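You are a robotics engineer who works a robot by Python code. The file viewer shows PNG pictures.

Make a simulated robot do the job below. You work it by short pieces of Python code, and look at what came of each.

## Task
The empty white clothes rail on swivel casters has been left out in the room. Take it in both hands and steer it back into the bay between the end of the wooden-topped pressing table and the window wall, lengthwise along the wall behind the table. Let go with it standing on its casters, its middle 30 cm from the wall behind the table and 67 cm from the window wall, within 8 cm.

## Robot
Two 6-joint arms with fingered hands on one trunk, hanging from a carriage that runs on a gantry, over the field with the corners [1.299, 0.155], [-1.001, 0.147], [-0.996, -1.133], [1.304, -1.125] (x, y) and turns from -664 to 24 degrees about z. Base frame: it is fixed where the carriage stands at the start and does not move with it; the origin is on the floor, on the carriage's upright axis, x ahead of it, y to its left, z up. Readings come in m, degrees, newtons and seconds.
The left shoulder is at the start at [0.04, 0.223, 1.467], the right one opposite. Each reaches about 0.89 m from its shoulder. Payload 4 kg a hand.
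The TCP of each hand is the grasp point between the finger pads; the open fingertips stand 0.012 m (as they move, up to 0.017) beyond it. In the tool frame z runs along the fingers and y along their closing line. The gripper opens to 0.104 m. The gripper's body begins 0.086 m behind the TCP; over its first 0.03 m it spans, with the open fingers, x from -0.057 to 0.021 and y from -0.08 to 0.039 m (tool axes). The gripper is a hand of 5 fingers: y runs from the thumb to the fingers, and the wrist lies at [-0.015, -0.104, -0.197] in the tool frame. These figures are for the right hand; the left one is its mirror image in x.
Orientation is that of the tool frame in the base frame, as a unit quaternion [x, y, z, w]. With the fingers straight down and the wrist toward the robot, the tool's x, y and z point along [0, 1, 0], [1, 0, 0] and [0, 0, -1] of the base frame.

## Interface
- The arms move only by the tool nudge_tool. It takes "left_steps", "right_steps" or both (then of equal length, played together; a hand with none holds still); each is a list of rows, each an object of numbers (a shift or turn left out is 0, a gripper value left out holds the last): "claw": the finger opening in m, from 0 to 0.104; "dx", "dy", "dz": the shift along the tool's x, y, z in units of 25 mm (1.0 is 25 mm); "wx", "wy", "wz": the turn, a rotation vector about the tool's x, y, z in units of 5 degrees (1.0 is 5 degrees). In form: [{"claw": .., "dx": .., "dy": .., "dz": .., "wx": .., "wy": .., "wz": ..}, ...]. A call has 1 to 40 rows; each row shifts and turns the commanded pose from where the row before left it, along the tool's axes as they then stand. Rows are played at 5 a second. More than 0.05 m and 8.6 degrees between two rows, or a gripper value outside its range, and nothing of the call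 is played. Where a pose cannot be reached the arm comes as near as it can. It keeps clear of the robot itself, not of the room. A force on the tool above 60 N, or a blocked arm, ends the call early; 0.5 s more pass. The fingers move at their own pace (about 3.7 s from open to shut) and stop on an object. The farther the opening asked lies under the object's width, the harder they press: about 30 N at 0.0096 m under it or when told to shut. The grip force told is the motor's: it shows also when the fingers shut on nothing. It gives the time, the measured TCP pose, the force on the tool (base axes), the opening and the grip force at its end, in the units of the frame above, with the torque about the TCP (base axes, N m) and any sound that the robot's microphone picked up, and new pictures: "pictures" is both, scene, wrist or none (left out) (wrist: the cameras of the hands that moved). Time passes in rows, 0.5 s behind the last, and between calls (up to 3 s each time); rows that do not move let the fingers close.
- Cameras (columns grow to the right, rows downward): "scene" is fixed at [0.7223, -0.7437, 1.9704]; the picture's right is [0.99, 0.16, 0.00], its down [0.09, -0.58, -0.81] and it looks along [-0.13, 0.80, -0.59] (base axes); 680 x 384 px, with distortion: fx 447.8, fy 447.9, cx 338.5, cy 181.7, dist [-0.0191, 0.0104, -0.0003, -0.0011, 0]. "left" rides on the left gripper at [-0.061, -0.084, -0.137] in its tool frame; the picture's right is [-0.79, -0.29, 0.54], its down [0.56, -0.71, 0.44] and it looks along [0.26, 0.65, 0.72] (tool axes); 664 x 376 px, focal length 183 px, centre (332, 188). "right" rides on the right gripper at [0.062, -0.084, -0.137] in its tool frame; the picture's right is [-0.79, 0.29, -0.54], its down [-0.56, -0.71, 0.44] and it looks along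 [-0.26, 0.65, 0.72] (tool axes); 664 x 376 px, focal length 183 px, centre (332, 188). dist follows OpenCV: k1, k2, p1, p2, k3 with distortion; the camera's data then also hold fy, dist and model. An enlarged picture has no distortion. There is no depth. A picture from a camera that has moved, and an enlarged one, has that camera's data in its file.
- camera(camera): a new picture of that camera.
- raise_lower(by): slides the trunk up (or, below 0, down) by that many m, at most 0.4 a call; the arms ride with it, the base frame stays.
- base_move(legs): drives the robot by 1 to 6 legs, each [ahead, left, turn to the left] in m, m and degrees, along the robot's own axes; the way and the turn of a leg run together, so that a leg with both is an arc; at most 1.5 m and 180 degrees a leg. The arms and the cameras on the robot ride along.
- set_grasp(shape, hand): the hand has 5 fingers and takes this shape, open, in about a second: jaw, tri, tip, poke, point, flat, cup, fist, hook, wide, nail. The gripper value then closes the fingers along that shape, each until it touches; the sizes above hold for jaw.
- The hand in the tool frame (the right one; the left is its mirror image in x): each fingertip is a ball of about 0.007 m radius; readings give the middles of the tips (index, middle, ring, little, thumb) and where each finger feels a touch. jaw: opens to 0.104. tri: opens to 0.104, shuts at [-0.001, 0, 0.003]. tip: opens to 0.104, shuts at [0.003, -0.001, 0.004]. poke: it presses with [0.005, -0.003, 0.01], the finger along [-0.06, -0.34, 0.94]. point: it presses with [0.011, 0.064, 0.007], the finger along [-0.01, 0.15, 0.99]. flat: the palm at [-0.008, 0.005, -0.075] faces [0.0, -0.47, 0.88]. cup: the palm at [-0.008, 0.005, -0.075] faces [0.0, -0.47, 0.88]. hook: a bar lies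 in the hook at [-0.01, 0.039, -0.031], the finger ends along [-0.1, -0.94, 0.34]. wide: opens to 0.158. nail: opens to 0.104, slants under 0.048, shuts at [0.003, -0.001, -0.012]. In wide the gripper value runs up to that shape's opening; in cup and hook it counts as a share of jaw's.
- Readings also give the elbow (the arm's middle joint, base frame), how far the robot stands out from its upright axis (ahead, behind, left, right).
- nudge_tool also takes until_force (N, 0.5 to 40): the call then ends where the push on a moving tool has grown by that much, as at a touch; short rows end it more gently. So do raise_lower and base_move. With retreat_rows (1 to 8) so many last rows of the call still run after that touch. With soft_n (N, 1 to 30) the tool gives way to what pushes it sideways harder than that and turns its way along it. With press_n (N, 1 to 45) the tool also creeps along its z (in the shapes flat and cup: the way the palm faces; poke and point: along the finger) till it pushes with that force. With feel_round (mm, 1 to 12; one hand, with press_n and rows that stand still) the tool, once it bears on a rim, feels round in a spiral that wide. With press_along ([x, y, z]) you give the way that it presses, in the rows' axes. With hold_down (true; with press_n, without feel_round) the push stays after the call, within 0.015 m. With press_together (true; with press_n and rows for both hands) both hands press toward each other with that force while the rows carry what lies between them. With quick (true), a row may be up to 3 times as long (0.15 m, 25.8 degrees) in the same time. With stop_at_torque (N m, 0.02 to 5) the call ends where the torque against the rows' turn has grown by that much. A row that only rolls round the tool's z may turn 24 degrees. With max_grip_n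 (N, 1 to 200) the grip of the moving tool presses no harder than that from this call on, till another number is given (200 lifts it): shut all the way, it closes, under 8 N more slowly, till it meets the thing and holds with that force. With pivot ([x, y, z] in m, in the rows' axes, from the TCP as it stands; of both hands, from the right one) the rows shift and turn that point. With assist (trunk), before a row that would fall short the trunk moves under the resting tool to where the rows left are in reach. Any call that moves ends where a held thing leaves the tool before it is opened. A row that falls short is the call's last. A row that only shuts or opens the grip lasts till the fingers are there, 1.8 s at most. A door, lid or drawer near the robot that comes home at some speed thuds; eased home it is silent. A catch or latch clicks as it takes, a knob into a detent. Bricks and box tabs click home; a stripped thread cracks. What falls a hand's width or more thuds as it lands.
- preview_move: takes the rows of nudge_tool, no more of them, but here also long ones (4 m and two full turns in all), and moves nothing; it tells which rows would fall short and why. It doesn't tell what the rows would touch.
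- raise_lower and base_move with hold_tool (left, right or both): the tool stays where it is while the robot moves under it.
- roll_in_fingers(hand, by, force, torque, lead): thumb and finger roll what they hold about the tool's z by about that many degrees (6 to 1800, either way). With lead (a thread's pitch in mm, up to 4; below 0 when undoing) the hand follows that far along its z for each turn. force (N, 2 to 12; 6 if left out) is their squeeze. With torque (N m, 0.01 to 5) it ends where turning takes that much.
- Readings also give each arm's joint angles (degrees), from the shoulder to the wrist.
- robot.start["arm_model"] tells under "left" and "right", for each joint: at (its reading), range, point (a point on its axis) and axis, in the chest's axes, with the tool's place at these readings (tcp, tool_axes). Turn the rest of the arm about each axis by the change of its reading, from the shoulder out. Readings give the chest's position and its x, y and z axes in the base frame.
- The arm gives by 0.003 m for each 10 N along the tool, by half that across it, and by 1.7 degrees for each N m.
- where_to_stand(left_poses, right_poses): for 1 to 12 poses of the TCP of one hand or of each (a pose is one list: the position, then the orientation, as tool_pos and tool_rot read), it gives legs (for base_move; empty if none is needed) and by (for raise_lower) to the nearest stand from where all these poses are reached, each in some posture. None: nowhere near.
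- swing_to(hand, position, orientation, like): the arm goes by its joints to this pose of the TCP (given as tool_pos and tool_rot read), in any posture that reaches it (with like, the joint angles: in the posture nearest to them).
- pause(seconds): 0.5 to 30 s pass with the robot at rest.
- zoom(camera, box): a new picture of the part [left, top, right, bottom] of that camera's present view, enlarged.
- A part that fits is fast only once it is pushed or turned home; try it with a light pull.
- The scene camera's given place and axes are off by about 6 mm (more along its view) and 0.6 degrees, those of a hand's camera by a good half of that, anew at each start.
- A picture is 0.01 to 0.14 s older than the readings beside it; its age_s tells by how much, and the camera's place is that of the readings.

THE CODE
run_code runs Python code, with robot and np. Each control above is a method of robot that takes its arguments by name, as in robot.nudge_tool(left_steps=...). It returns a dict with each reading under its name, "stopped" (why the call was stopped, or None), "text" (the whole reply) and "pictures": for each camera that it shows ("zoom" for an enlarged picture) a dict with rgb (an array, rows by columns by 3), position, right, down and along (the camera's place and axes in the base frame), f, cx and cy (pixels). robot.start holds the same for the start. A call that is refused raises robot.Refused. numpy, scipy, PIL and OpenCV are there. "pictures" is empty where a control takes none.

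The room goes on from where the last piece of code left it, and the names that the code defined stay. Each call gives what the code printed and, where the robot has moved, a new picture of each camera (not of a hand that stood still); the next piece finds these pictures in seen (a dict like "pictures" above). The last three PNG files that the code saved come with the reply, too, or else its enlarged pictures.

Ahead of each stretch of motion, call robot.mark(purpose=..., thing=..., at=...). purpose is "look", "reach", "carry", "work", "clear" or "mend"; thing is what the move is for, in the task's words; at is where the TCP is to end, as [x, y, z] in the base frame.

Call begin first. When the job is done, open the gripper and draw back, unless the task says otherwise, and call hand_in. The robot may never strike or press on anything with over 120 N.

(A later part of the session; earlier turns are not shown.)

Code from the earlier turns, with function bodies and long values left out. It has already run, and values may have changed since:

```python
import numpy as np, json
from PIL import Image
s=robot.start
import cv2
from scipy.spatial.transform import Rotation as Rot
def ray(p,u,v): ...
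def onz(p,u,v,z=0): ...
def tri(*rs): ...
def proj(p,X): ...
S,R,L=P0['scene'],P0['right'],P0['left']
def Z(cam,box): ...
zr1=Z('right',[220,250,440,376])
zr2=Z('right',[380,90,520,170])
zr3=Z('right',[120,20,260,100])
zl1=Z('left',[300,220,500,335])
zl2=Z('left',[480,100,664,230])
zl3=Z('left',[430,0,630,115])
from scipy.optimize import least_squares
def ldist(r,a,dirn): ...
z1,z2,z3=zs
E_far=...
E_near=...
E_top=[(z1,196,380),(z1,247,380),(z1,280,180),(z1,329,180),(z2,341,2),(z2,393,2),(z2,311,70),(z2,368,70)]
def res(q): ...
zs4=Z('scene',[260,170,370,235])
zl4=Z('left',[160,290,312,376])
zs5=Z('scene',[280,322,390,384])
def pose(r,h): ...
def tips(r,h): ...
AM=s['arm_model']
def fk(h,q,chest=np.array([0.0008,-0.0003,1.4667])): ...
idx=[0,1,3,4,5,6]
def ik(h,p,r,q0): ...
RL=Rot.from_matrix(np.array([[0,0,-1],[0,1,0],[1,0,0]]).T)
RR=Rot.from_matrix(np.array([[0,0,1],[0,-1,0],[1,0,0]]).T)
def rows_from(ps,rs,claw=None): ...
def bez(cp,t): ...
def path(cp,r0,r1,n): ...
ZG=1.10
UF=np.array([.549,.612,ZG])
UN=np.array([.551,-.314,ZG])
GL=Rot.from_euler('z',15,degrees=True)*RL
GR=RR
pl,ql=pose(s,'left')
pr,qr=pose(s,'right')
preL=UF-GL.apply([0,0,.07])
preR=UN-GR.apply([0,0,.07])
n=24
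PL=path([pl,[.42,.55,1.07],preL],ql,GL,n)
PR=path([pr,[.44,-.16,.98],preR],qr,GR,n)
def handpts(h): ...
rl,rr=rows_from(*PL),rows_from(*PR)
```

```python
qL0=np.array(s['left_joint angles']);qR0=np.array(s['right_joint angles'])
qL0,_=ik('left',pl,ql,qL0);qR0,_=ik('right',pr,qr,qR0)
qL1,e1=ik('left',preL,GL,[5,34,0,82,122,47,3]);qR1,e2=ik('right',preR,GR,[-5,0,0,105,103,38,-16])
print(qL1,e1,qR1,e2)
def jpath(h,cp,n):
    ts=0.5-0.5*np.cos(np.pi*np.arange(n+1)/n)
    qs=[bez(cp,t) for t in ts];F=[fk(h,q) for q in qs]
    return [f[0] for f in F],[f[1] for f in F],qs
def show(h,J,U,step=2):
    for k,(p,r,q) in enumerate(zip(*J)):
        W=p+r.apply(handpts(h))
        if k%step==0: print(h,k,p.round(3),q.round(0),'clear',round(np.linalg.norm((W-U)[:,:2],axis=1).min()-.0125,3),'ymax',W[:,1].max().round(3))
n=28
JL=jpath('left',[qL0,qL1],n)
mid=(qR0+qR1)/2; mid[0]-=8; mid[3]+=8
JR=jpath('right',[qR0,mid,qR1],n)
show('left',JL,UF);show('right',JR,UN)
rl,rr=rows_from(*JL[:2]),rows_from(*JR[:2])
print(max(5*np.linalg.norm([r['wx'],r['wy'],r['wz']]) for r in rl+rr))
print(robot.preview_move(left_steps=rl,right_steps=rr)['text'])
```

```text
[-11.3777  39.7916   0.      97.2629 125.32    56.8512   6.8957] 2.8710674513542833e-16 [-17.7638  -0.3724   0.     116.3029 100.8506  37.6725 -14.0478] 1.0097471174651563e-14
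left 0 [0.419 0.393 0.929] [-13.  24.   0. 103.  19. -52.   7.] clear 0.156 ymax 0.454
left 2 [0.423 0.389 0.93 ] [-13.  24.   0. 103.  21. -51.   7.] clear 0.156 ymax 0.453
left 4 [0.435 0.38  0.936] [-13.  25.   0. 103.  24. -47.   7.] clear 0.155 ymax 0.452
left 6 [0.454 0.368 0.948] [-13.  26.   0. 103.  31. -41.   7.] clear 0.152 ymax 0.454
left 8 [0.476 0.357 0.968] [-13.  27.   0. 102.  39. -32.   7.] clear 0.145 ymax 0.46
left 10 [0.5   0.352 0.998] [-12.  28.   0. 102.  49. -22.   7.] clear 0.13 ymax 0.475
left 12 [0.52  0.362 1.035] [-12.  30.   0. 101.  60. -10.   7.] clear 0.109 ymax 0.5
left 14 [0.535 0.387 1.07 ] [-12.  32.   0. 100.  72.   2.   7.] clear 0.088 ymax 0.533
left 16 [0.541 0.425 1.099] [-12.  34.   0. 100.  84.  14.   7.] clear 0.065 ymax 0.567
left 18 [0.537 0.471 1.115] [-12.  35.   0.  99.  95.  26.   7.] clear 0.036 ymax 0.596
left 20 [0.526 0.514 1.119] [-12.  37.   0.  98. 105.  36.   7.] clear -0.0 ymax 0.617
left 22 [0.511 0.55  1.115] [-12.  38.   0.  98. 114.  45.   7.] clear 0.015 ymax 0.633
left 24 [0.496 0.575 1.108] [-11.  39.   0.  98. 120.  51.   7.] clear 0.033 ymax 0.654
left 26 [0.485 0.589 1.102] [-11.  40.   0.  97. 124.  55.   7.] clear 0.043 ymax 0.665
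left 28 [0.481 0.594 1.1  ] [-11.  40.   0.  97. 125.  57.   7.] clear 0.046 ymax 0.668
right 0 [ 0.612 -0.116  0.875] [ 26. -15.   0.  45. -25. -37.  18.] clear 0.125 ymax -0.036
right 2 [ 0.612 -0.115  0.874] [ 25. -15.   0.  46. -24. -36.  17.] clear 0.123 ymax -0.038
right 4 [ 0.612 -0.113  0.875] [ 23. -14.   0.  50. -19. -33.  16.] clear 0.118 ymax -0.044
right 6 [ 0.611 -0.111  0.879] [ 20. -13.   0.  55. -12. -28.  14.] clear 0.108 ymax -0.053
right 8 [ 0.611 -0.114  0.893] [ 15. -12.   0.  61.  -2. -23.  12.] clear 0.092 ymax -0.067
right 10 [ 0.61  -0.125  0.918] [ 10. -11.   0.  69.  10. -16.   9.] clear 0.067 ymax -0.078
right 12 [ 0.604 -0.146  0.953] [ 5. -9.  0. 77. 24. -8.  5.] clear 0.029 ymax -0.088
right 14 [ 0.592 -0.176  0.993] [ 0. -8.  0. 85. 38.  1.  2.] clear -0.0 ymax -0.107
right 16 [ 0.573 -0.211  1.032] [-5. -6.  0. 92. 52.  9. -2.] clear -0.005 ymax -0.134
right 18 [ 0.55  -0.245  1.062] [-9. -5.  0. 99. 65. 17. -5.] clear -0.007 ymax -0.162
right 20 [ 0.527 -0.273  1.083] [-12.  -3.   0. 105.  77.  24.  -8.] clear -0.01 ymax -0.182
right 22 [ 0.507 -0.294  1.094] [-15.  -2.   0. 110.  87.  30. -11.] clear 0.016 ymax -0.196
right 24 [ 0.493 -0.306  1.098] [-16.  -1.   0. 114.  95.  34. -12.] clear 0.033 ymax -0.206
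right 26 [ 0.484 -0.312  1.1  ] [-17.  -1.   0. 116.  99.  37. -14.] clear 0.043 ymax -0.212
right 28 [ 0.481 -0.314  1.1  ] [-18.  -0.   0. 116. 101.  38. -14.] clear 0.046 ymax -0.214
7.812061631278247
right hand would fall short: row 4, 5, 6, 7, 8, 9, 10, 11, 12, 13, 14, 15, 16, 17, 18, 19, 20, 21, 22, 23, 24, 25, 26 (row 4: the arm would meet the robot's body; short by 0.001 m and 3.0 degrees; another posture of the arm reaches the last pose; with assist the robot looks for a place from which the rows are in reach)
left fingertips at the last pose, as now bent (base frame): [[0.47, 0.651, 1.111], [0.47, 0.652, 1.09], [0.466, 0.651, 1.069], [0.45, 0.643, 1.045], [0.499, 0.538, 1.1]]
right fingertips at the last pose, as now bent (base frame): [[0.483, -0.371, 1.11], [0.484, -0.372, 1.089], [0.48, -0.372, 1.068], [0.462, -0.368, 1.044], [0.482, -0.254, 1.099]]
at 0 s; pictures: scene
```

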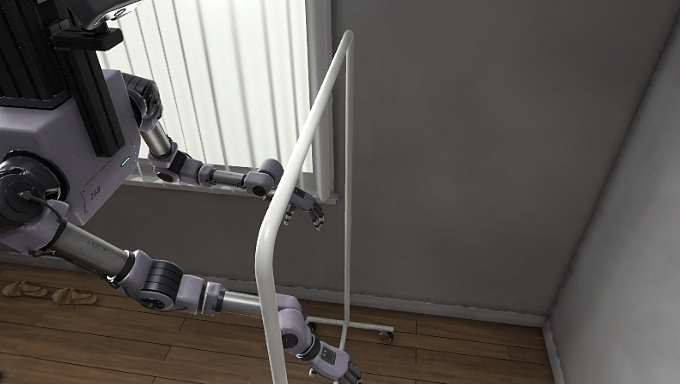

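```python
from scipy.optimize import minimize
def plan(h,q0,q1,U):
    ts=np.linspace(0,1,17);HP=handpts(h)
    def cps(x):
        a=q0+(q1-q0)/3;b=q0+2*(q1-q0)/3;a=a.copy();b=b.copy();a[idx]+=x[:6];b[idx]+=x[6:];return [q0,a,b,q1]
    def f(x):
        qs=np.array([bez(cps(x),t) for t in ts]);F=[fk(h,q) for q in qs];P=np.array([a[0] for a in F])
        e=list((np.diff(P,axis=0)*10).ravel())
        for a,b in zip(F[:-1],F[1:]): e+=list((a[1].inv()*b[1]).as_rotvec()*1.0)
        e+=list(x*0.004)
        for q,(p,r,_) in zip(qs,F):
            W=p+r.apply(HP);c=np.linalg.norm((W-U)[:,:2],axis=1).min()-.0125
            e.append(60*max(0,.046-c));e.append(60*max(0,W[:,1].max()-.67))
            if h=='right': e.append(.3*max(0,min(-3,-15+.6*(26-q[0]))-q[1]))
        return np.array(e)
    so=least_squares(f,np.zeros(12),diff_step=None,x_scale=10,max_nfev=60);print(so.x.round(1),so.cost)
    return cps(so.x)
cL=plan('left',qL0,qL1,UF);cR=plan('right',qR0,qR1,UN)
n=28
JL=jpath('left',cL,n);JR=jpath('right',cR,n)
show('left',JL,UF);show('right',JR,UN)
rl,rr=rows_from(*JL[:2]),rows_from(*JR[:2])
print(max(5*np.linalg.norm([r['wx'],r['wy'],r['wz']]) for r in rl+rr))
print(robot.preview_move(left_steps=rl,right_steps=rr)['text'])
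```

```text
[-14.7  24.6  -7.8   7.3  24.3  11.7 -18.3   2.4  -6.4  -3.9   4.4   5.5] 0.4250646759550294
[ 21.6  -2.2  -4.7   3.6 -13.2   2.4  22.1  -1.2 -12.    7.  -12.6   3.8] 20.700173025757657
left 0 [0.419 0.393 0.929] [-13.  24.   0. 103.  19. -52.   7.] clear 0.156 ymax 0.454
left 2 [0.42  0.396 0.929] [-13.  25.   0. 103.  21. -50.   7.] clear 0.151 ymax 0.459
left 4 [0.425 0.404 0.93 ] [-15.  28.   0. 102.  25. -44.   8.] clear 0.138 ymax 0.475
left 6 [0.43  0.415 0.936] [-17.  32.   0. 100.  33. -34.  10.] clear 0.121 ymax 0.499
left 8 [0.436 0.429 0.948] [-20.  36.   0.  99.  42. -22.  12.] clear 0.105 ymax 0.529
left 10 [0.442 0.444 0.965] [-22.  40.   0.  97.  52. -10.  13.] clear 0.09 ymax 0.562
left 12 [0.447 0.464 0.986] [-24.  41.   0.  96.  63.   2.  13.] clear 0.072 ymax 0.595
left 14 [0.451 0.486 1.007] [-24.  42.   0.  95.  74.  13.  13.] clear 0.053 ymax 0.622
left 16 [0.455 0.511 1.026] [-24.  41.   0.  95.  84.  23.  13.] clear 0.048 ymax 0.641
left 18 [0.459 0.535 1.044] [-22.  41.   0.  95.  95.  32.  11.] clear 0.046 ymax 0.651
left 20 [0.464 0.556 1.061] [-20.  40.   0.  95. 105.  40.  10.] clear 0.051 ymax 0.651
left 22 [0.47  0.573 1.076] [-17.  39.   0.  96. 113.  47.   9.] clear 0.055 ymax 0.657
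left 24 [0.476 0.585 1.088] [-14.  39.   0.  97. 120.  52.   8.] clear 0.052 ymax 0.664
left 26 [0.48  0.592 1.097] [-12.  40.   0.  97. 124.  56.   7.] clear 0.047 ymax 0.668
left 28 [0.481 0.594 1.1  ] [-11.  40.   0.  97. 125.  57.   7.] clear 0.046 ymax 0.668
right 0 [ 0.612 -0.116  0.875] [ 26. -15.   0.  45. -25. -37.  18.] clear 0.125 ymax -0.036
right 2 [ 0.619 -0.114  0.881] [ 26. -15.   0.  46. -24. -36.  17.] clear 0.124 ymax -0.037
right 4 [ 0.636 -0.107  0.899] [ 27. -15.   0.  48. -19. -35.  17.] clear 0.123 ymax -0.039
right 6 [ 0.662 -0.098  0.929] [ 28. -14.   0.  51. -10. -32.  15.] clear 0.122 ymax -0.043
right 8 [ 0.688 -0.089  0.969] [ 28. -13.   0.  56.   0. -29.  13.] clear 0.122 ymax -0.051
right 10 [ 0.71  -0.086  1.015] [ 27. -12.   0.  61.  13. -23.  10.] clear 0.123 ymax -0.041
right 12 [ 0.72  -0.095  1.06 ] [ 25. -11.   0.  68.  27. -17.   8.] clear 0.119 ymax -0.041
right 14 [ 0.715 -0.119  1.098] [20. -9.  0. 75. 42. -9.  4.] clear 0.099 ymax -0.055
right 16 [ 0.693 -0.156  1.122] [15. -7.  0. 82. 56. -0.  1.] clear 0.06 ymax -0.083
right 18 [ 0.656 -0.2    1.129] [ 8. -5.  0. 90. 69.  9. -3.] clear 0.003 ymax -0.12
right 20 [ 0.61  -0.242  1.126] [ 1. -4.  0. 98. 80. 18. -6.] clear -0.007 ymax -0.159
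right 22 [ 0.561 -0.275  1.116] [ -7.  -2.   0. 105.  89.  26. -10.] clear -0.009 ymax -0.192
right 24 [ 0.519 -0.298  1.108] [-12.  -1.   0. 111.  96.  32. -12.] clear 0.005 ymax -0.204
right 26 [ 0.491 -0.31   1.102] [-16.  -1.   0. 115. 100.  36. -14.] clear 0.035 ymax -0.212
right 28 [ 0.481 -0.314  1.1  ] [-18.  -0.   0. 116. 101.  38. -14.] clear 0.046 ymax -0.214
7.495356972710408
every row is in reach
left fingertips at the last pose, as now bent (base frame): [[0.469, 0.651, 1.111], [0.47, 0.652, 1.09], [0.466, 0.651, 1.069], [0.45, 0.643, 1.045], [0.499, 0.538, 1.1]]
right fingertips at the last pose, as now bent (base frame): [[0.483, -0.371, 1.11], [0.484, -0.372, 1.089], [0.481, -0.372, 1.068], [0.463, -0.368, 1.044], [0.483, -0.254, 1.099]]
at 0 s; pictures: scene
```

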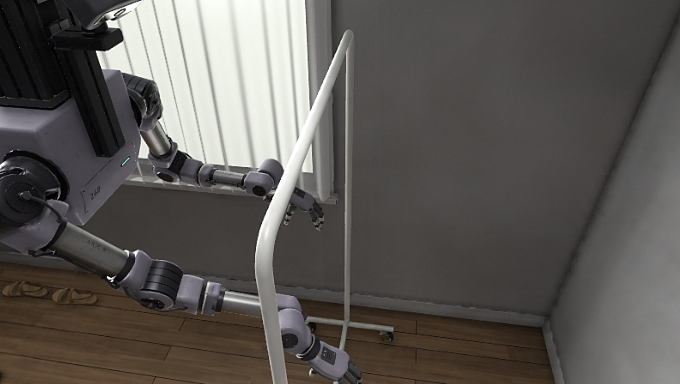

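```python
def plan2(h,q0,q1,U,x0):
    ts=np.linspace(0,1,21);HP=handpts(h)
    def cps(x):
        a=q0+(q1-q0)/3;b=q0+2*(q1-q0)/3;a[idx]+=x[:6];b[idx]+=x[6:];return [q0,a,b,q1]
    def f(x):
        qs=np.array([bez(cps(x),t) for t in ts]);F=[fk(h,q) for q in qs];P=np.array([a[0] for a in F])
        e=list((np.diff(P,axis=0)*10).ravel())
        for a,b in zip(F[:-1],F[1:]): e+=list((a[1].inv()*b[1]).as_rotvec()*1.0)
        e+=list(x*0.003)
        for q,(p,r,_) in zip(qs,F):
            W=p+r.apply(HP);D=(W-U)[:,:2]
            # keep out of the quadrant beyond/right of the upright
            c=np.where((D[:,0]<0)|(D[:,1]>0),np.hypot(np.minimum(D[:,0],0),np.maximum(D[:,1],0)),-np.minimum(D[:,0],-D[:,1])).min()-.0125
            e.append(60*max(0,.044-c))
            e.append(.3*max(0,min(-3,-15+.45*(26-q[0]))-q[1]))
        return np.array(e)
    so=least_squares(f,np.array(x0,float),x_scale=10,max_nfev=80);print(so.x.round(1),so.cost)
    return cps(so.x)
cR=plan2('right',qR0,qR1,UN,[-20,10,15,0,10,0,-20,0,10,0,10,0])
JR=jpath('right',cR,n);show('right',JR,UN)
rr=rows_from(*JR[:2])
print(max(5*np.linalg.norm([r['wx'],r['wy'],r['wz']]) for r in rl+rr))
print(robot.preview_move(left_steps=rl,right_steps=rr)['text'])
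```

```text
[ -5.9   9.7  33.3  47.5 -38.9 -63.1 -42.   10.7  24.8  20.3 -18.3 -21.3] 0.6116068920567944
right 0 [ 0.612 -0.116  0.875] [ 26. -15.   0.  45. -25. -37.  18.] clear 0.125 ymax -0.036
right 2 [ 0.611 -0.12   0.876] [ 25. -15.   0.  47. -22. -37.  15.] clear 0.118 ymax -0.043
right 4 [ 0.606 -0.127  0.878] [ 23. -13.   0.  53. -13. -38.   8.] clear 0.102 ymax -0.062
right 6 [ 0.596 -0.133  0.884] [ 18. -11.   0.  62.   1. -39.  -3.] clear 0.084 ymax -0.086
right 8 [ 0.578 -0.134  0.897] [ 12.  -8.   0.  73.  18. -39. -14.] clear 0.07 ymax -0.1
right 10 [ 0.551 -0.134  0.917] [  4.  -5.   0.  84.  35. -36. -22.] clear 0.062 ymax -0.101
right 12 [ 0.518 -0.138  0.944] [ -5.  -2.   0.  94.  50. -30. -28.] clear 0.045 ymax -0.11
right 14 [ 0.486 -0.151  0.972] [-14.  -0.   0. 103.  63. -21. -30.] clear 0.053 ymax -0.108
right 16 [ 0.462 -0.175  1.   ] [-21.   1.   0. 109.  74. -10. -28.] clear 0.055 ymax -0.116
right 18 [ 0.451 -0.209  1.025] [-25.   2.   0. 113.  82.   2. -25.] clear 0.043 ymax -0.136
right 20 [ 0.45  -0.245  1.047] [-26.   2.   0. 115.  89.  14. -21.] clear 0.047 ymax -0.163
right 22 [ 0.457 -0.276  1.066] [-24.   1.   0. 116.  94.  24. -18.] clear 0.053 ymax -0.192
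right 24 [ 0.468 -0.298  1.083] [-21.   0.   0. 116.  98.  31. -16.] clear 0.055 ymax -0.205
right 26 [ 0.477 -0.31   1.095] [-19.  -0.   0. 116. 100.  36. -14.] clear 0.049 ymax -0.212
right 28 [ 0.481 -0.314  1.1  ] [-18.  -0.   0. 116. 101.  38. -14.] clear 0.046 ymax -0.214
8.105330594653875
every row is in reach
left fingertips at the last pose, as now bent (base frame): [[0.469, 0.651, 1.111], [0.47, 0.652, 1.09], [0.466, 0.651, 1.069], [0.45, 0.643, 1.045], [0.499, 0.538, 1.1]]
right fingertips at the last pose, as now bent (base frame): [[0.483, -0.371, 1.11], [0.484, -0.372, 1.089], [0.48, -0.372, 1.068], [0.462, -0.368, 1.044], [0.483, -0.254, 1.1]]
at 0 s; pictures: scene
```

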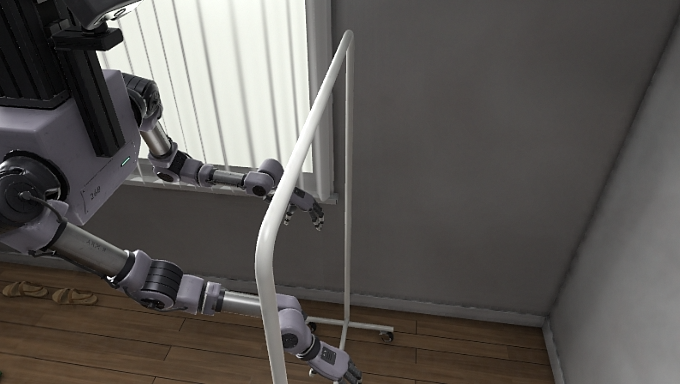

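```python
robot.mark(purpose='reach',thing='white clothes rail (both uprights)',at=[float(v) for v in UN])
r1=robot.nudge_tool(left_steps=rl,right_steps=rr)
print(r1['text'])
```

```text
time: 6.1
left_tool_pos: [0.4816, 0.5939, 1.099]
left_tool_rot: [-0.089, 0.702, 0.092, 0.701]
left_force: [-0.4, 0.7, 0.9]
left_ft_torque: [-0.02, -0.01, 0.03]
left_finger_gap: 0.1035
left_gripper_force: 0.0
left_shape: jaw
left_fingertips: [[-0.0109, 0.0585, 0.0028], [0.0099, 0.0592, 0.0042], [0.0307, 0.0591, 0.0002], [0.055, 0.0549, -0.0186], [-0.0001, -0.059, 0.0019]]
left_joint angles: [-11.2, 39.6, 0.0, 97.0, 124.9, 56.4, 6.8]
left_elbow: [0.0179, 0.4396, 1.2026]
right_tool_pos: [0.4802, -0.3114, 1.099]
right_tool_rot: [0.707, 0.001, 0.707, 0.002]
right_force: [0.6, 0.2, -0.3]
right_ft_torque: [-0.02, 0.03, -0.03]
right_finger_gap: 0.1036
right_gripper_force: 0.0
right_shape: jaw
right_fingertips: [[0.0111, 0.0584, 0.0025], [-0.0096, 0.0587, 0.0037], [-0.0308, 0.0596, -0.0002], [-0.0549, 0.0553, -0.0176], [0.0005, -0.0584, 0.0016]]
right_joint angles: [-17.5, -0.7, 0.0, 116.0, 100.3, 37.6, -13.9]
right_elbow: [-0.0307, -0.2183, 1.1297]
left joints allow a turn about the tool's z of: [240.0, -30.0]
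right joints allow a turn about the tool's z of: [50.0, -270.0]
trunk travel left (down, up): [-0.8, 0.0]
robot x, y, heading: [0.0005, 0.0002, -0.1]
stands out: [0.508, 0.094, 0.664, 0.389]
chest position: [0.0008, -0.0002, 1.4667]
chest axes: [[1.0, 0.0, 0.0001], [0.0, 1.0, 0.0001], [-0.0001, -0.0001, 1.0]]
at 6 s; pictures: scene, right, left
```

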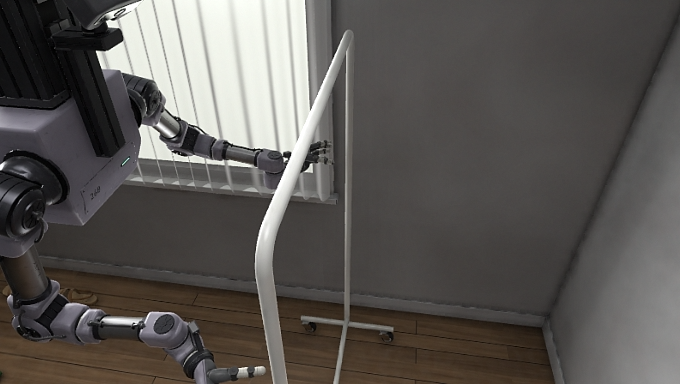

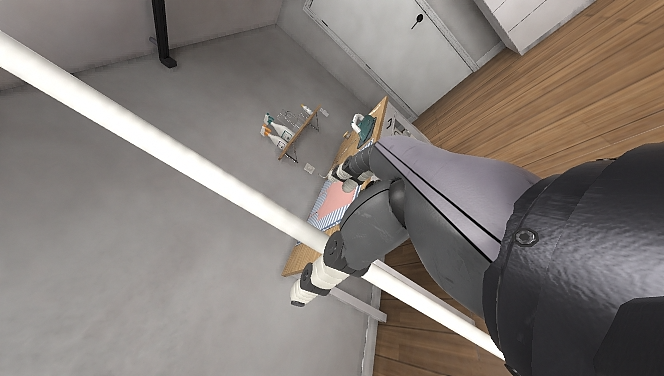

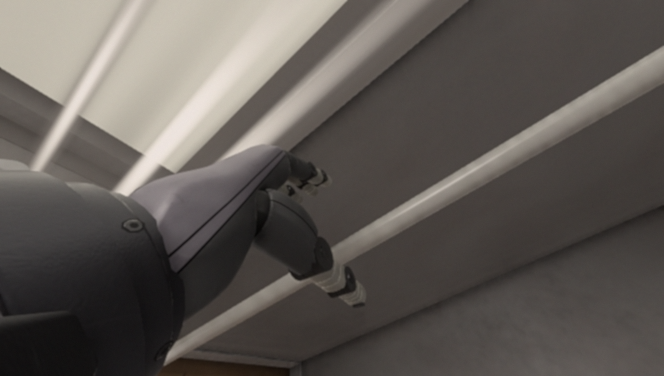

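```python
S1,R1,L1=seen['scene'],seen['right'],seen['left']
def overlay(p,name,lines,k=2):
    im=cv2.resize(p['rgb'],None,fx=k,fy=k,interpolation=cv2.INTER_CUBIC)
    for a,b,c in lines:
        X=np.linspace(a,b,60);ok=(X-p['position'])@p['along']>.05
        if ok.any():
          for u,v in proj(p,X[ok]):
            if abs(u)<2e3 and abs(v)<2e3: cv2.circle(im,(int(u*k),int(v*k)),1,c,-1)
    Image.fromarray(im).save(name)
def raillines(F,N):
    return [([*F[:2],.11],[*F[:2],1.546],(255,0,0)),([*N[:2],.11],[*N[:2],1.546],(255,0,0)),([*N[:2],1.546],[*F[:2],1.546],(255,0,0)),([*N[:2],.115],[*F[:2],.115],(255,0,0))]
room=[([1.555,.83,0],[1.555,.83,2.5],(0,255,0)),([1.54,.815,0],[1.54,-2,0],(0,255,0)),([1.54,.815,0],[-1,.81,0],(0,255,0)),([1.53,-.48,.812],[.88,-.48,.812],(0,0,255))]
for nme,p in (('s',S1),('r',R1),('l',L1)): overlay(p,nme+'1.png',raillines(UF,UN)+room)
```

```text
at 6 s; pictures: s1.png, r1.png, l1.png
```

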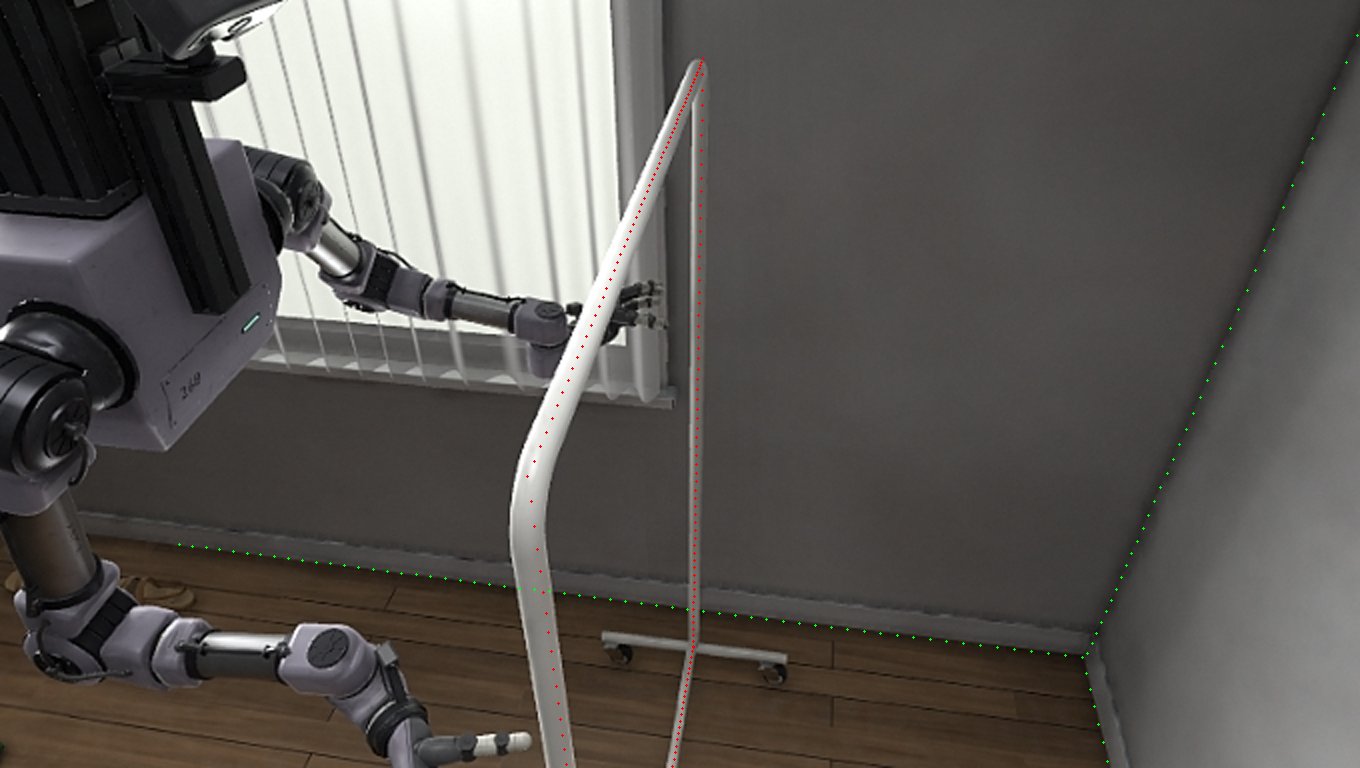

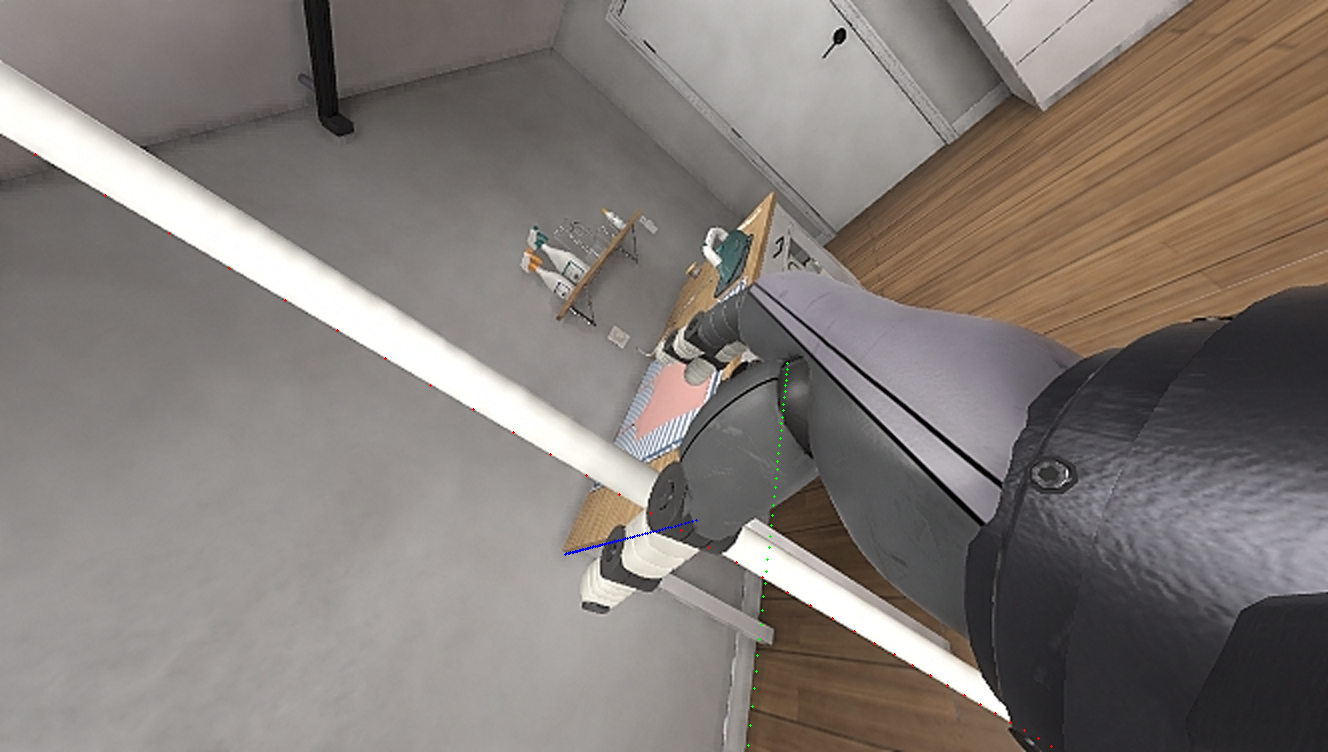

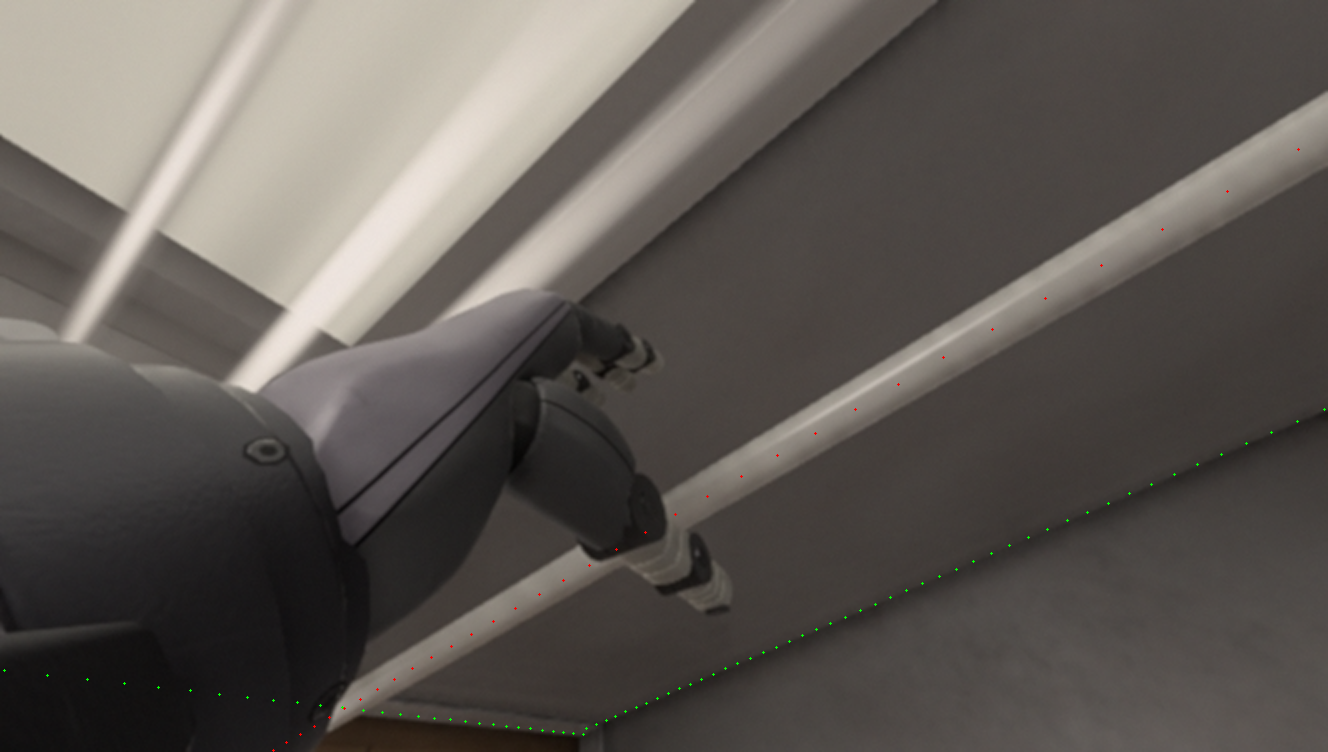

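```python
def camof(p):
    for nme,ls in (('s',[S,S1,z1,z2,z3,zs4,zs5]),('r',[R,R1,zr1,zr2,zr3]),('l',[L,L1,zl1,zl2,zl3,zl4])):
        if any(p is a for a in ls): return nme
def corr(p,c):
    M=np.stack([p['right'],p['down'],p['along']],1);M2=M@Rot.from_rotvec(c[3:]).as_matrix()
    q=dict(p);q['position']=p['position']+M@c[:3];q['right'],q['down'],q['along']=M2.T;return q
E_far2=E_far+[(L1,u/2,v/2) for u,v in [(1327,91),(1000,288),(700,472),(1327,163),(1000,345),(700,522),(450,623),(450,660)]]
E_near2=E_near+[(R1,u/2,v/2) for u,v in [(0,60),(300,250),(640,460),(0,135),(300,308),(640,505),(900,657)]]+[(S1,541/2,740/2),(S1,572/2,740/2)]
T0l,T0r,T1r=tips(s,'left'),tips(s,'right'),tips(r1,'right')
KP=[((zs4,363,350),T0l[0]),((zs4,170,315),T0l[4]),((zs5,197,324),T0r[4]),((S1,522/2,742/2),T1r[4])]
def res2(x):
    xf,yf,xn,yn,h,r,zb,cx,cy=x[:9];C={'s':x[9:15],'r':x[15:21],'l':x[21:27]}
    ry=lambda a: ray(corr(a[0],C[camof(a[0])]),a[1],a[2])
    up=np.array([0,0,1.]);F=np.array([xf,yf,0]);N=np.array([xn,yn,0]);u=(F-N)/np.linalg.norm(F-N)
    e=[ldist(ry(a),F,up)-r for a in E_far2]+[ldist(ry(a),N,up)-r for a in E_near2]+[ldist(ry(a),N+up*h,u)-r for a in E_top]
    for a,B in [((z3,297,150),F),((zl1,262,172),F),((zr1,132,206),N),((zl2,475,173),N)]:
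        o,d=ry(a); e+=list(0.3*np.cross(B+up*zb-o,d))
    for a,B in KP:
        o,d=ry(a); e+=list(0.6*np.cross(B-o,d))
    for a in [(zr3,298,226),(S,543,327.5)]:
        o,d=ry(a); e+=list(0.3*np.cross(np.array([cx,cy,0])-o,d))
    e=list(np.array(e)/.0012)
    e+=list(C['s']/[.005,.005,.008,.008,.008,.008])+list(C['r']/[.003,.003,.004,.005,.005,.005])+list(C['l']/[.003,.003,.004,.005,.005,.005])
    return np.array(e)
so=least_squares(res2,np.r_[.549,.612,.549,-.325,1.546,.0125,.11,1.54,.815,np.zeros(18)],x_scale=.01)
print(so.x[:9]);print(so.x[9:].reshape(3,6));print(np.sqrt(np.mean(so.fun**2)), np.sqrt(np.diag(np.linalg.inv(so.jac.T@so.jac)))[:9])
CC={'s':so.x[9:15],'r':so.x[15:21],'l':so.x[21:27]}
```

```text
[ 0.5492  0.6141  0.5517 -0.3288  1.5422  0.0123  0.1054  1.5446  0.8067]
[[ 0.0006 -0.0045  0.0056 -0.0067  0.0009  0.0033]
 [ 0.0022  0.0014  0.0001 -0.      0.0063 -0.0005]
 [ 0.0001 -0.0012 -0.0032 -0.0029  0.006  -0.0011]]
0.5487245593904705 [0.0014 0.0021 0.0015 0.0023 0.0034 0.0002 0.0057 0.0044 0.0051]
at 6 s; pictures: none, as the robot has not moved
```

```python
UF=np.array([.5492,.6141,ZG]);UN=np.array([.5517,-.3288,ZG])
gL=UF+GL.apply([0,0,.008]);gR=UN+GR.apply([0,0,.008])
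pl,ql=pose(r1,'left');pr,qr=pose(r1,'right')
n=7;cl=np.linspace(.1,.068,n)
robot.mark(purpose='reach',thing='white clothes rail (both uprights)',at=[float(v) for v in gR])
r2=robot.nudge_tool(left_steps=rows_from(*path([pl,gL],ql,GL,n),cl),right_steps=rows_from(*path([pr,gR],qr,GR,n),cl))
print(r2['text'],gL,gR)
```

```text
time: 8.0
left_tool_pos: [0.5554, 0.6181, 1.1012]
left_tool_rot: [-0.097, 0.7, 0.093, 0.702]
left_force: [-0.3, -0.1, -0.5]
left_ft_torque: [0.03, 0.04, 0.0]
left_finger_gap: 0.0636
left_gripper_force: 0.1
left_shape: jaw
left_fingertips: [[-0.0092, 0.0373, 0.0036], [0.0102, 0.0419, 0.0041], [0.0306, 0.0414, 0.0003], [0.0515, 0.041, -0.0121], [-0.0003, -0.0369, 0.0033]]
left_joint angles: [4.4, 34.8, 0.0, 81.6, 122.7, 47.7, 3.6]
left_elbow: [0.0921, 0.4205, 1.1864]
right_tool_pos: [0.5601, -0.3296, 1.1019]
right_tool_rot: [0.708, -0.002, 0.706, -0.001]
right_force: [-0.4, 0.8, 0.0]
right_ft_torque: [-0.01, 0.0, -0.01]
right_finger_gap: 0.0737
right_gripper_force: 0.0
right_shape: jaw
right_fingertips: [[0.0101, 0.0503, 0.0043], [-0.0094, 0.0421, 0.0035], [-0.0293, 0.0421, 0.0005], [-0.0529, 0.0404, -0.0124], [-0.0005, -0.0373, 0.0033]]
right_joint angles: [-4.5, 3.2, 0.0, 104.6, 106.2, 39.1, -16.1]
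right_elbow: [0.0418, -0.2436, 1.121]
left joints allow a turn about the tool's z of: [70.0, -30.0]
right joints allow a turn about the tool's z of: [50.0, -270.0]
trunk travel left (down, up): [-0.8, 0.0]
robot x, y, heading: [0.0005, 0.0002, -0.1]
stands out: [0.581, 0.094, 0.677, 0.401]
chest position: [0.0007, -0.0003, 1.4667]
chest axes: [[1.0, 0.0, -0.0001], [0.0, 1.0, 0.0], [0.0001, 0.0, 1.0]] [0.5569 0.6162 1.1   ] [ 0.5597 -0.3288  1.1   ]
at 8 s; pictures: scene, right, left
```

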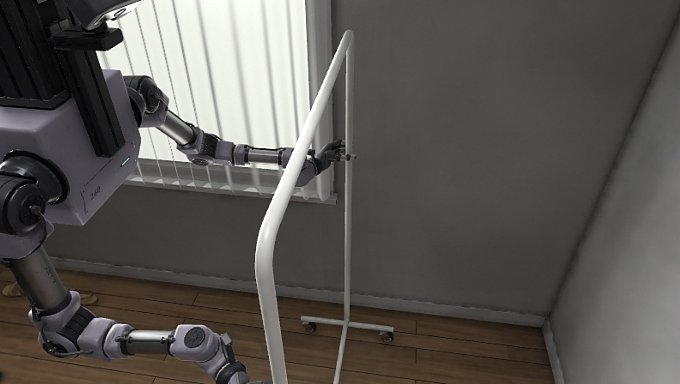

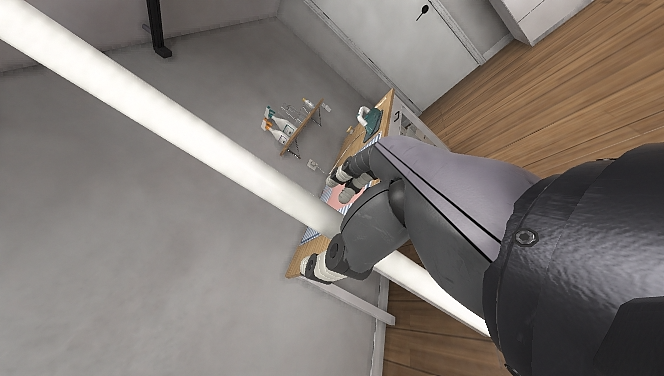

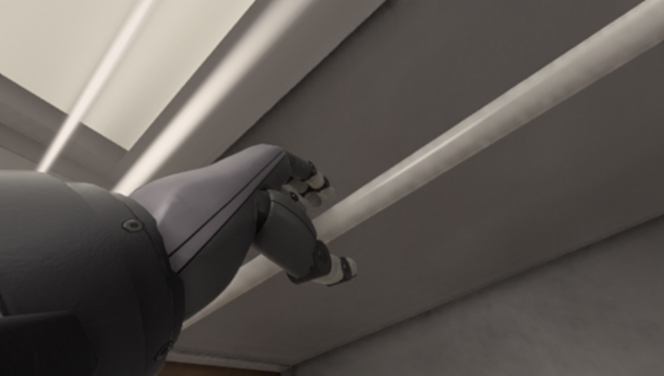

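```python
robot.mark(purpose='reach',thing='white clothes rail (grip both uprights)',at=[float(v) for v in gR])
rows=[{'claw':0.0}]*4
r3=robot.nudge_tool(left_steps=rows,right_steps=rows)
print(r3['text'])
```

```text
time: 12.2
left_tool_pos: [0.5554, 0.6209, 1.1012]
left_tool_rot: [-0.094, 0.7, 0.091, 0.702]
left_force: [-1.0, 6.7, -0.2]
left_mean force: [0.09, 0.81, -0.03]
left_ft_torque: [-0.05, -0.04, -0.25]
left_finger_gap: 0.0001
left_gripper_force: 30.2
left_shape: jaw
left_fingertips: [[-0.0056, 0.0041, 0.004], [0.0099, 0.0006, 0.0027], [0.0262, 0.0043, -0.0021], [0.0462, 0.0124, -0.0132], [0.0004, -0.0002, -0.0008]]
left_touch: [[-0.0076, 0.0139, -0.0379], -, -, -, -]
left_joint angles: [4.3, 35.1, 0.0, 81.4, 122.7, 47.2, 3.9]
left_elbow: [0.093, 0.4218, 1.1865]
right_tool_pos: [0.5596, -0.3289, 1.1007]
right_tool_rot: [0.707, -0.004, 0.707, -0.002]
right_force: [-0.2, 1.1, 0.3]
right_mean force: [0.28, 0.71, -0.12]
right_ft_torque: [0.03, -0.01, -0.04]
right_finger_gap: 0.0009
right_gripper_force: 30.0
right_shape: jaw
right_fingertips: [[0.0067, 0.0026, 0.0032], [-0.01, 0.0014, 0.0024], [-0.026, 0.0032, -0.0015], [-0.0514, 0.0366, -0.01], [-0.0016, -0.0025, -0.0011]]
right_touch: [-, -, -, -, [-0.0001, -0.0101, -0.0296]]
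right_joint angles: [-4.4, 2.9, 0.0, 104.5, 105.9, 39.2, -16.0]
right_elbow: [0.0455, -0.2412, 1.1229]
left joints allow a turn about the tool's z of: [70.0, -30.0]
right joints allow a turn about the tool's z of: [50.0, -270.0]
trunk travel left (down, up): [-0.8, 0.0]
robot x, y, heading: [0.0005, 0.0002, -0.1]
stands out: [0.573, 0.094, 0.654, 0.373]
chest position: [0.0004, 0.001, 1.4664]
chest axes: [[1.0, 0.0001, 0.0], [-0.0001, 1.0, 0.0009], [0.0, -0.0009, 1.0]]
stopped in row 4 (left hand): the held thing left the tool; the commanded pose is now the measured one
at 12 s; pictures: scene, right, left
```

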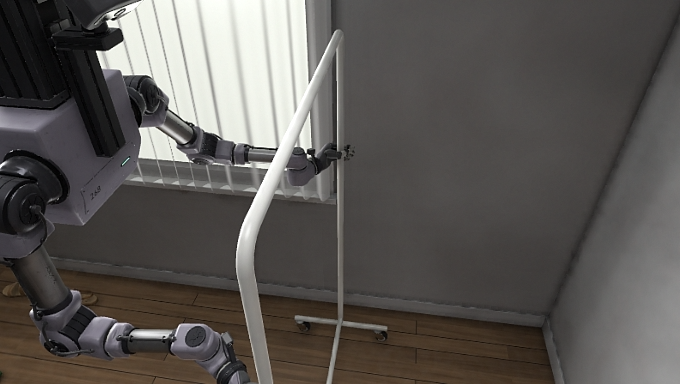

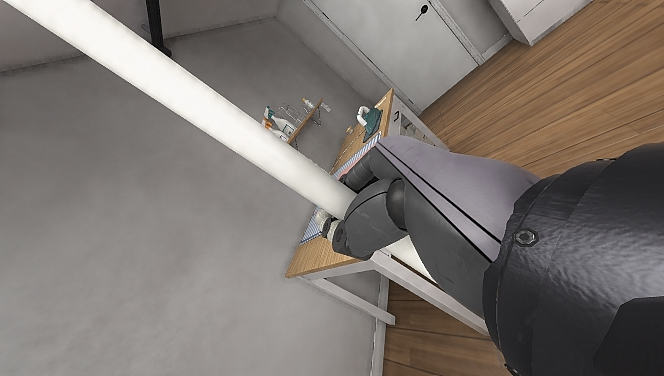

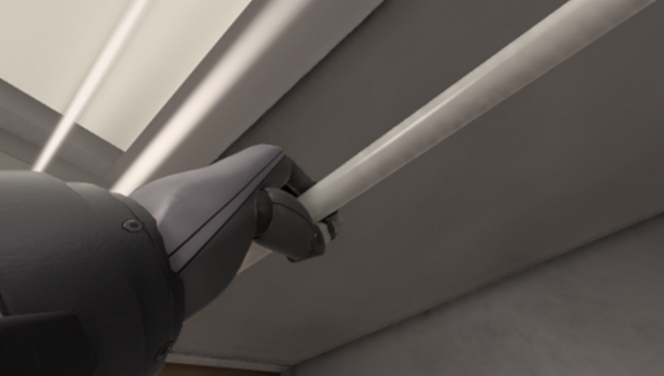

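```python
c=robot.camera(camera='scene');print(c['text']);S3=c['pictures']['scene']
R3=robot.camera(camera='right')['pictures']['right'];L3=robot.camera(camera='left')['pictures']['left']
from scipy.ndimage import map_coordinates,gaussian_filter1d
def tube_rays(p,U,zs_,win=.03):
    # centre rays of a vertical tube near U, from paired edges
    g=p['rgb'].astype(float).mean(2);d=np.r_[(U-p['position'])[:2],0];d/=np.linalg.norm(d);nrm=np.array([-d[1],d[0],0]);out=[]
    t=np.arange(-win,win,.00025)
    for z in zs_:
        X=np.array([U[0],U[1],z])+t[:,None]*nrm;uv=proj(p,X)
        if uv.min()<0 or uv[:,0].max()>g.shape[1]-1 or uv[:,1].max()>g.shape[0]-1: continue
        v=gaussian_filter1d(map_coordinates(g,[uv[:,1],uv[:,0]],order=1),3,order=1)
        a,b=t[v.argmax()],t[v.argmin()];out.append((z,(a+b)/2,b-a))
    return np.array(out),nrm
def locate(views,U):
    A=[];B=[]
    for p,zs_ in views:
        o,nrm=tube_rays(p,U,zs_);ok=(o[:,2]>.019)&(o[:,2]<.03)
        print('  n',ok.sum(),'/',len(o),'off',np.median(o[ok,1]).round(4),'sd',o[ok,1].std().round(4),'w',np.median(o[ok,2]).round(4))
        A.append(nrm[:2]);B.append(np.median(o[ok,1]))
    return U+np.r_[np.linalg.lstsq(np.array(A),np.array(B),rcond=None)[0],0]
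UF3=locate([(corr(S3,CC['s']),np.linspace(.35,.8,12)),(corr(L3,CC['l']),np.linspace(1.14,1.24,12))],UF-[.031,.003,0])
UN3=locate([(corr(S3,CC['s']),np.linspace(1.25,1.45,12)),(corr(R3,CC['r']),np.linspace(1.15,1.24,12))],UN-[.028,0,0])
print(UF3,UN3,np.linalg.norm(UF3-UN3))
for h,U in (('left',UF3),('right',UN3)):
    p,q=pose(r3,h);print(h,q.inv().apply(U-p))
a=Z('left',[240,140,400,280]);b=Z('right',[280,140,440,280]);c=Z('scene',[290,125,390,185])
```

```text
taken
  n 5 / 12 off 0.0016 sd 0.0001 w 0.0228
  n 2 / 12 off -0.0014 sd 0.0001 w 0.0249
  n 11 / 12 off 0.0 sd 0.0002 w 0.0255
  n 10 / 12 off -0.0004 sd 0.0001 w 0.0243
[0.5172 0.607  1.1   ] [ 0.5241 -0.3296  1.1   ] 0.9366633183595161
left [ 0.0011 -0.0035 -0.0405]
right [-0.0007  0.0008 -0.0355]
at 12 s; pictures: 031_zoom.png, 032_zoom.png, 033_zoom.png
```

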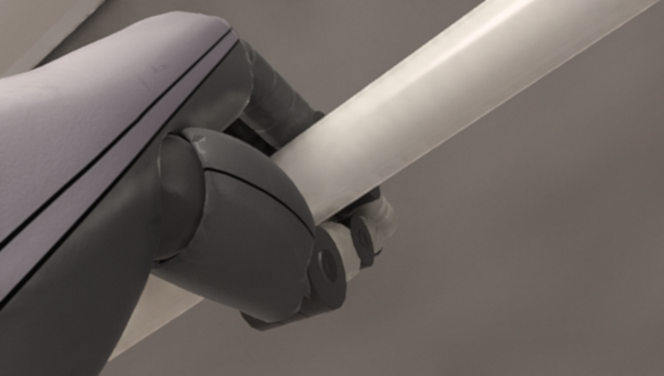

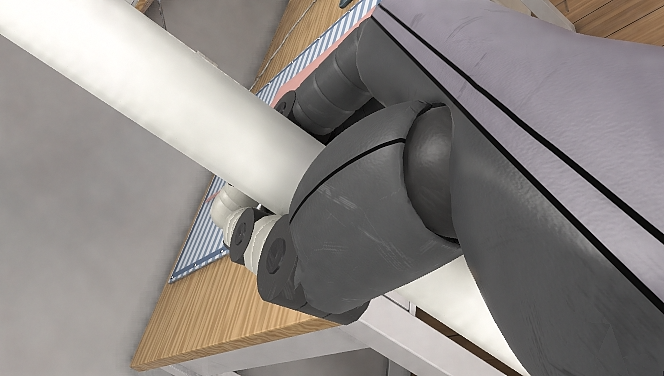

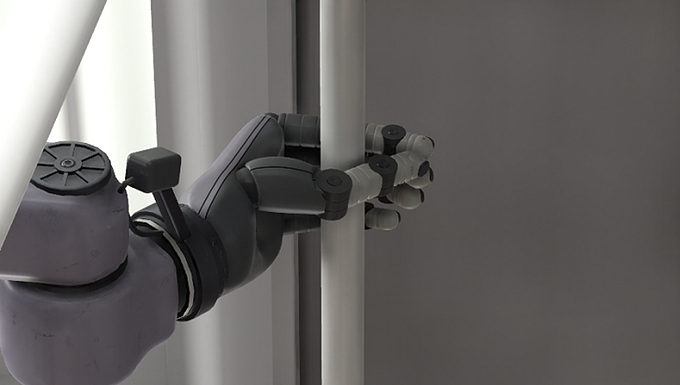

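```python
print(L3['position']-seen['left']['position'] if 'left' in seen else None)
pl,ql=pose(r3,'left');pr,qr=pose(r3,'right')
gL=pl+ql.apply([0,.0005,-.0415]);gR=pr+qr.apply([0,.001,-.0362])
robot.mark(purpose='mend',thing='white clothes rail (grip the uprights anew at the pads)',at=[float(v) for v in gR])
o=[{'claw':.045}]
r4=robot.nudge_tool(left_steps=o+rows_from(*path([pl,gL],ql,ql,5)),right_steps=o+rows_from(*path([pr,gR],qr,qr,5)),pictures='both')
print(r4['text'],gL,gR)
P=r4['pictures']
UF4=locate([(corr(P['scene'],CC['s']),np.linspace(.35,1.4,30)),(corr(P['left'],CC['l']),np.linspace(1.14,1.24,12))],UF3)
UN4=locate([(corr(P['scene'],CC['s']),np.linspace(1.25,1.45,12)),(corr(P['right'],CC['r']),np.linspace(1.15,1.24,12))],UN3)
for h,U in (('left',UF4),('right',UN4)):
    p,q=pose(r4,h);print(h,U,q.inv().apply(U-p))
c=Z('scene',[290,125,390,185]);Image.fromarray(c['rgb']).save('z.png')
```

```text
[0. 0. 0.]
time: 15.7
left_tool_pos: [0.5165, 0.6076, 1.1005]
left_tool_rot: [-0.094, 0.701, 0.091, 0.701]
left_force: [-0.1, -0.6, -0.5]
left_ft_torque: [-0.02, -0.01, 0.04]
left_finger_gap: 0.0465
left_gripper_force: 0.1
left_shape: jaw
left_fingertips: [[-0.0077, 0.0303, 0.0031], [0.0102, 0.0294, 0.0043], [0.0283, 0.0288, 0.0014], [0.05, 0.0312, -0.012], [0.0002, -0.0311, 0.003]]
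left_joint angles: [-4.2, 37.9, 0.0, 90.4, 125.0, 52.4, 5.0]
left_elbow: [0.0486, 0.4351, 1.1952]
right_tool_pos: [0.5239, -0.3316, 1.1015]
right_tool_rot: [0.707, -0.003, 0.707, -0.001]
right_force: [-0.3, -1.2, -0.3]
right_ft_torque: [0.02, -0.01, -0.02]
right_finger_gap: 0.0453
right_gripper_force: 0.0
right_shape: jaw
right_fingertips: [[0.008, 0.0296, 0.0041], [-0.0101, 0.0305, 0.0036], [-0.0276, 0.029, 0.0004], [-0.0484, 0.03, -0.0121], [-0.0004, -0.0318, 0.0036]]
right_joint angles: [-10.5, 3.6, 0.0, 110.3, 106.0, 39.5, -15.5]
right_elbow: [0.005, -0.2459, 1.1251]
left joints allow a turn about the tool's z of: [250.0, -30.0]
right joints allow a turn about the tool's z of: [50.0, -270.0]
trunk travel left (down, up): [-0.8, 0.0]
robot x, y, heading: [0.0005, 0.0002, -0.1]
stands out: [0.538, 0.094, 0.661, 0.395]
chest position: [-0.0004, -0.001, 1.4666]
chest axes: [[1.0, 0.0, 0.0], [0.0, 1.0, 0.0], [0.0, 0.0, 1.0]] [0.5152 0.6106 1.1011] [ 0.5234 -0.3298  1.1007]
  n 7 / 30 off 0.0 sd 0.0 w 0.0225
  n 3 / 12 off 0.0016 sd 0.0 w 0.0243
  n 12 / 12 off 0.0014 sd 0.0002 w 0.0255
  n 12 / 12 off -0.0001 sd 0.0001 w 0.0243
left [0.5169 0.609  1.1   ] [0.0005 0.0013 0.0007]
right [ 0.522  -0.3285  1.1   ] [-0.0015 -0.0031 -0.0019]
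at 16 s; pictures: scene, right, left, z.png
```

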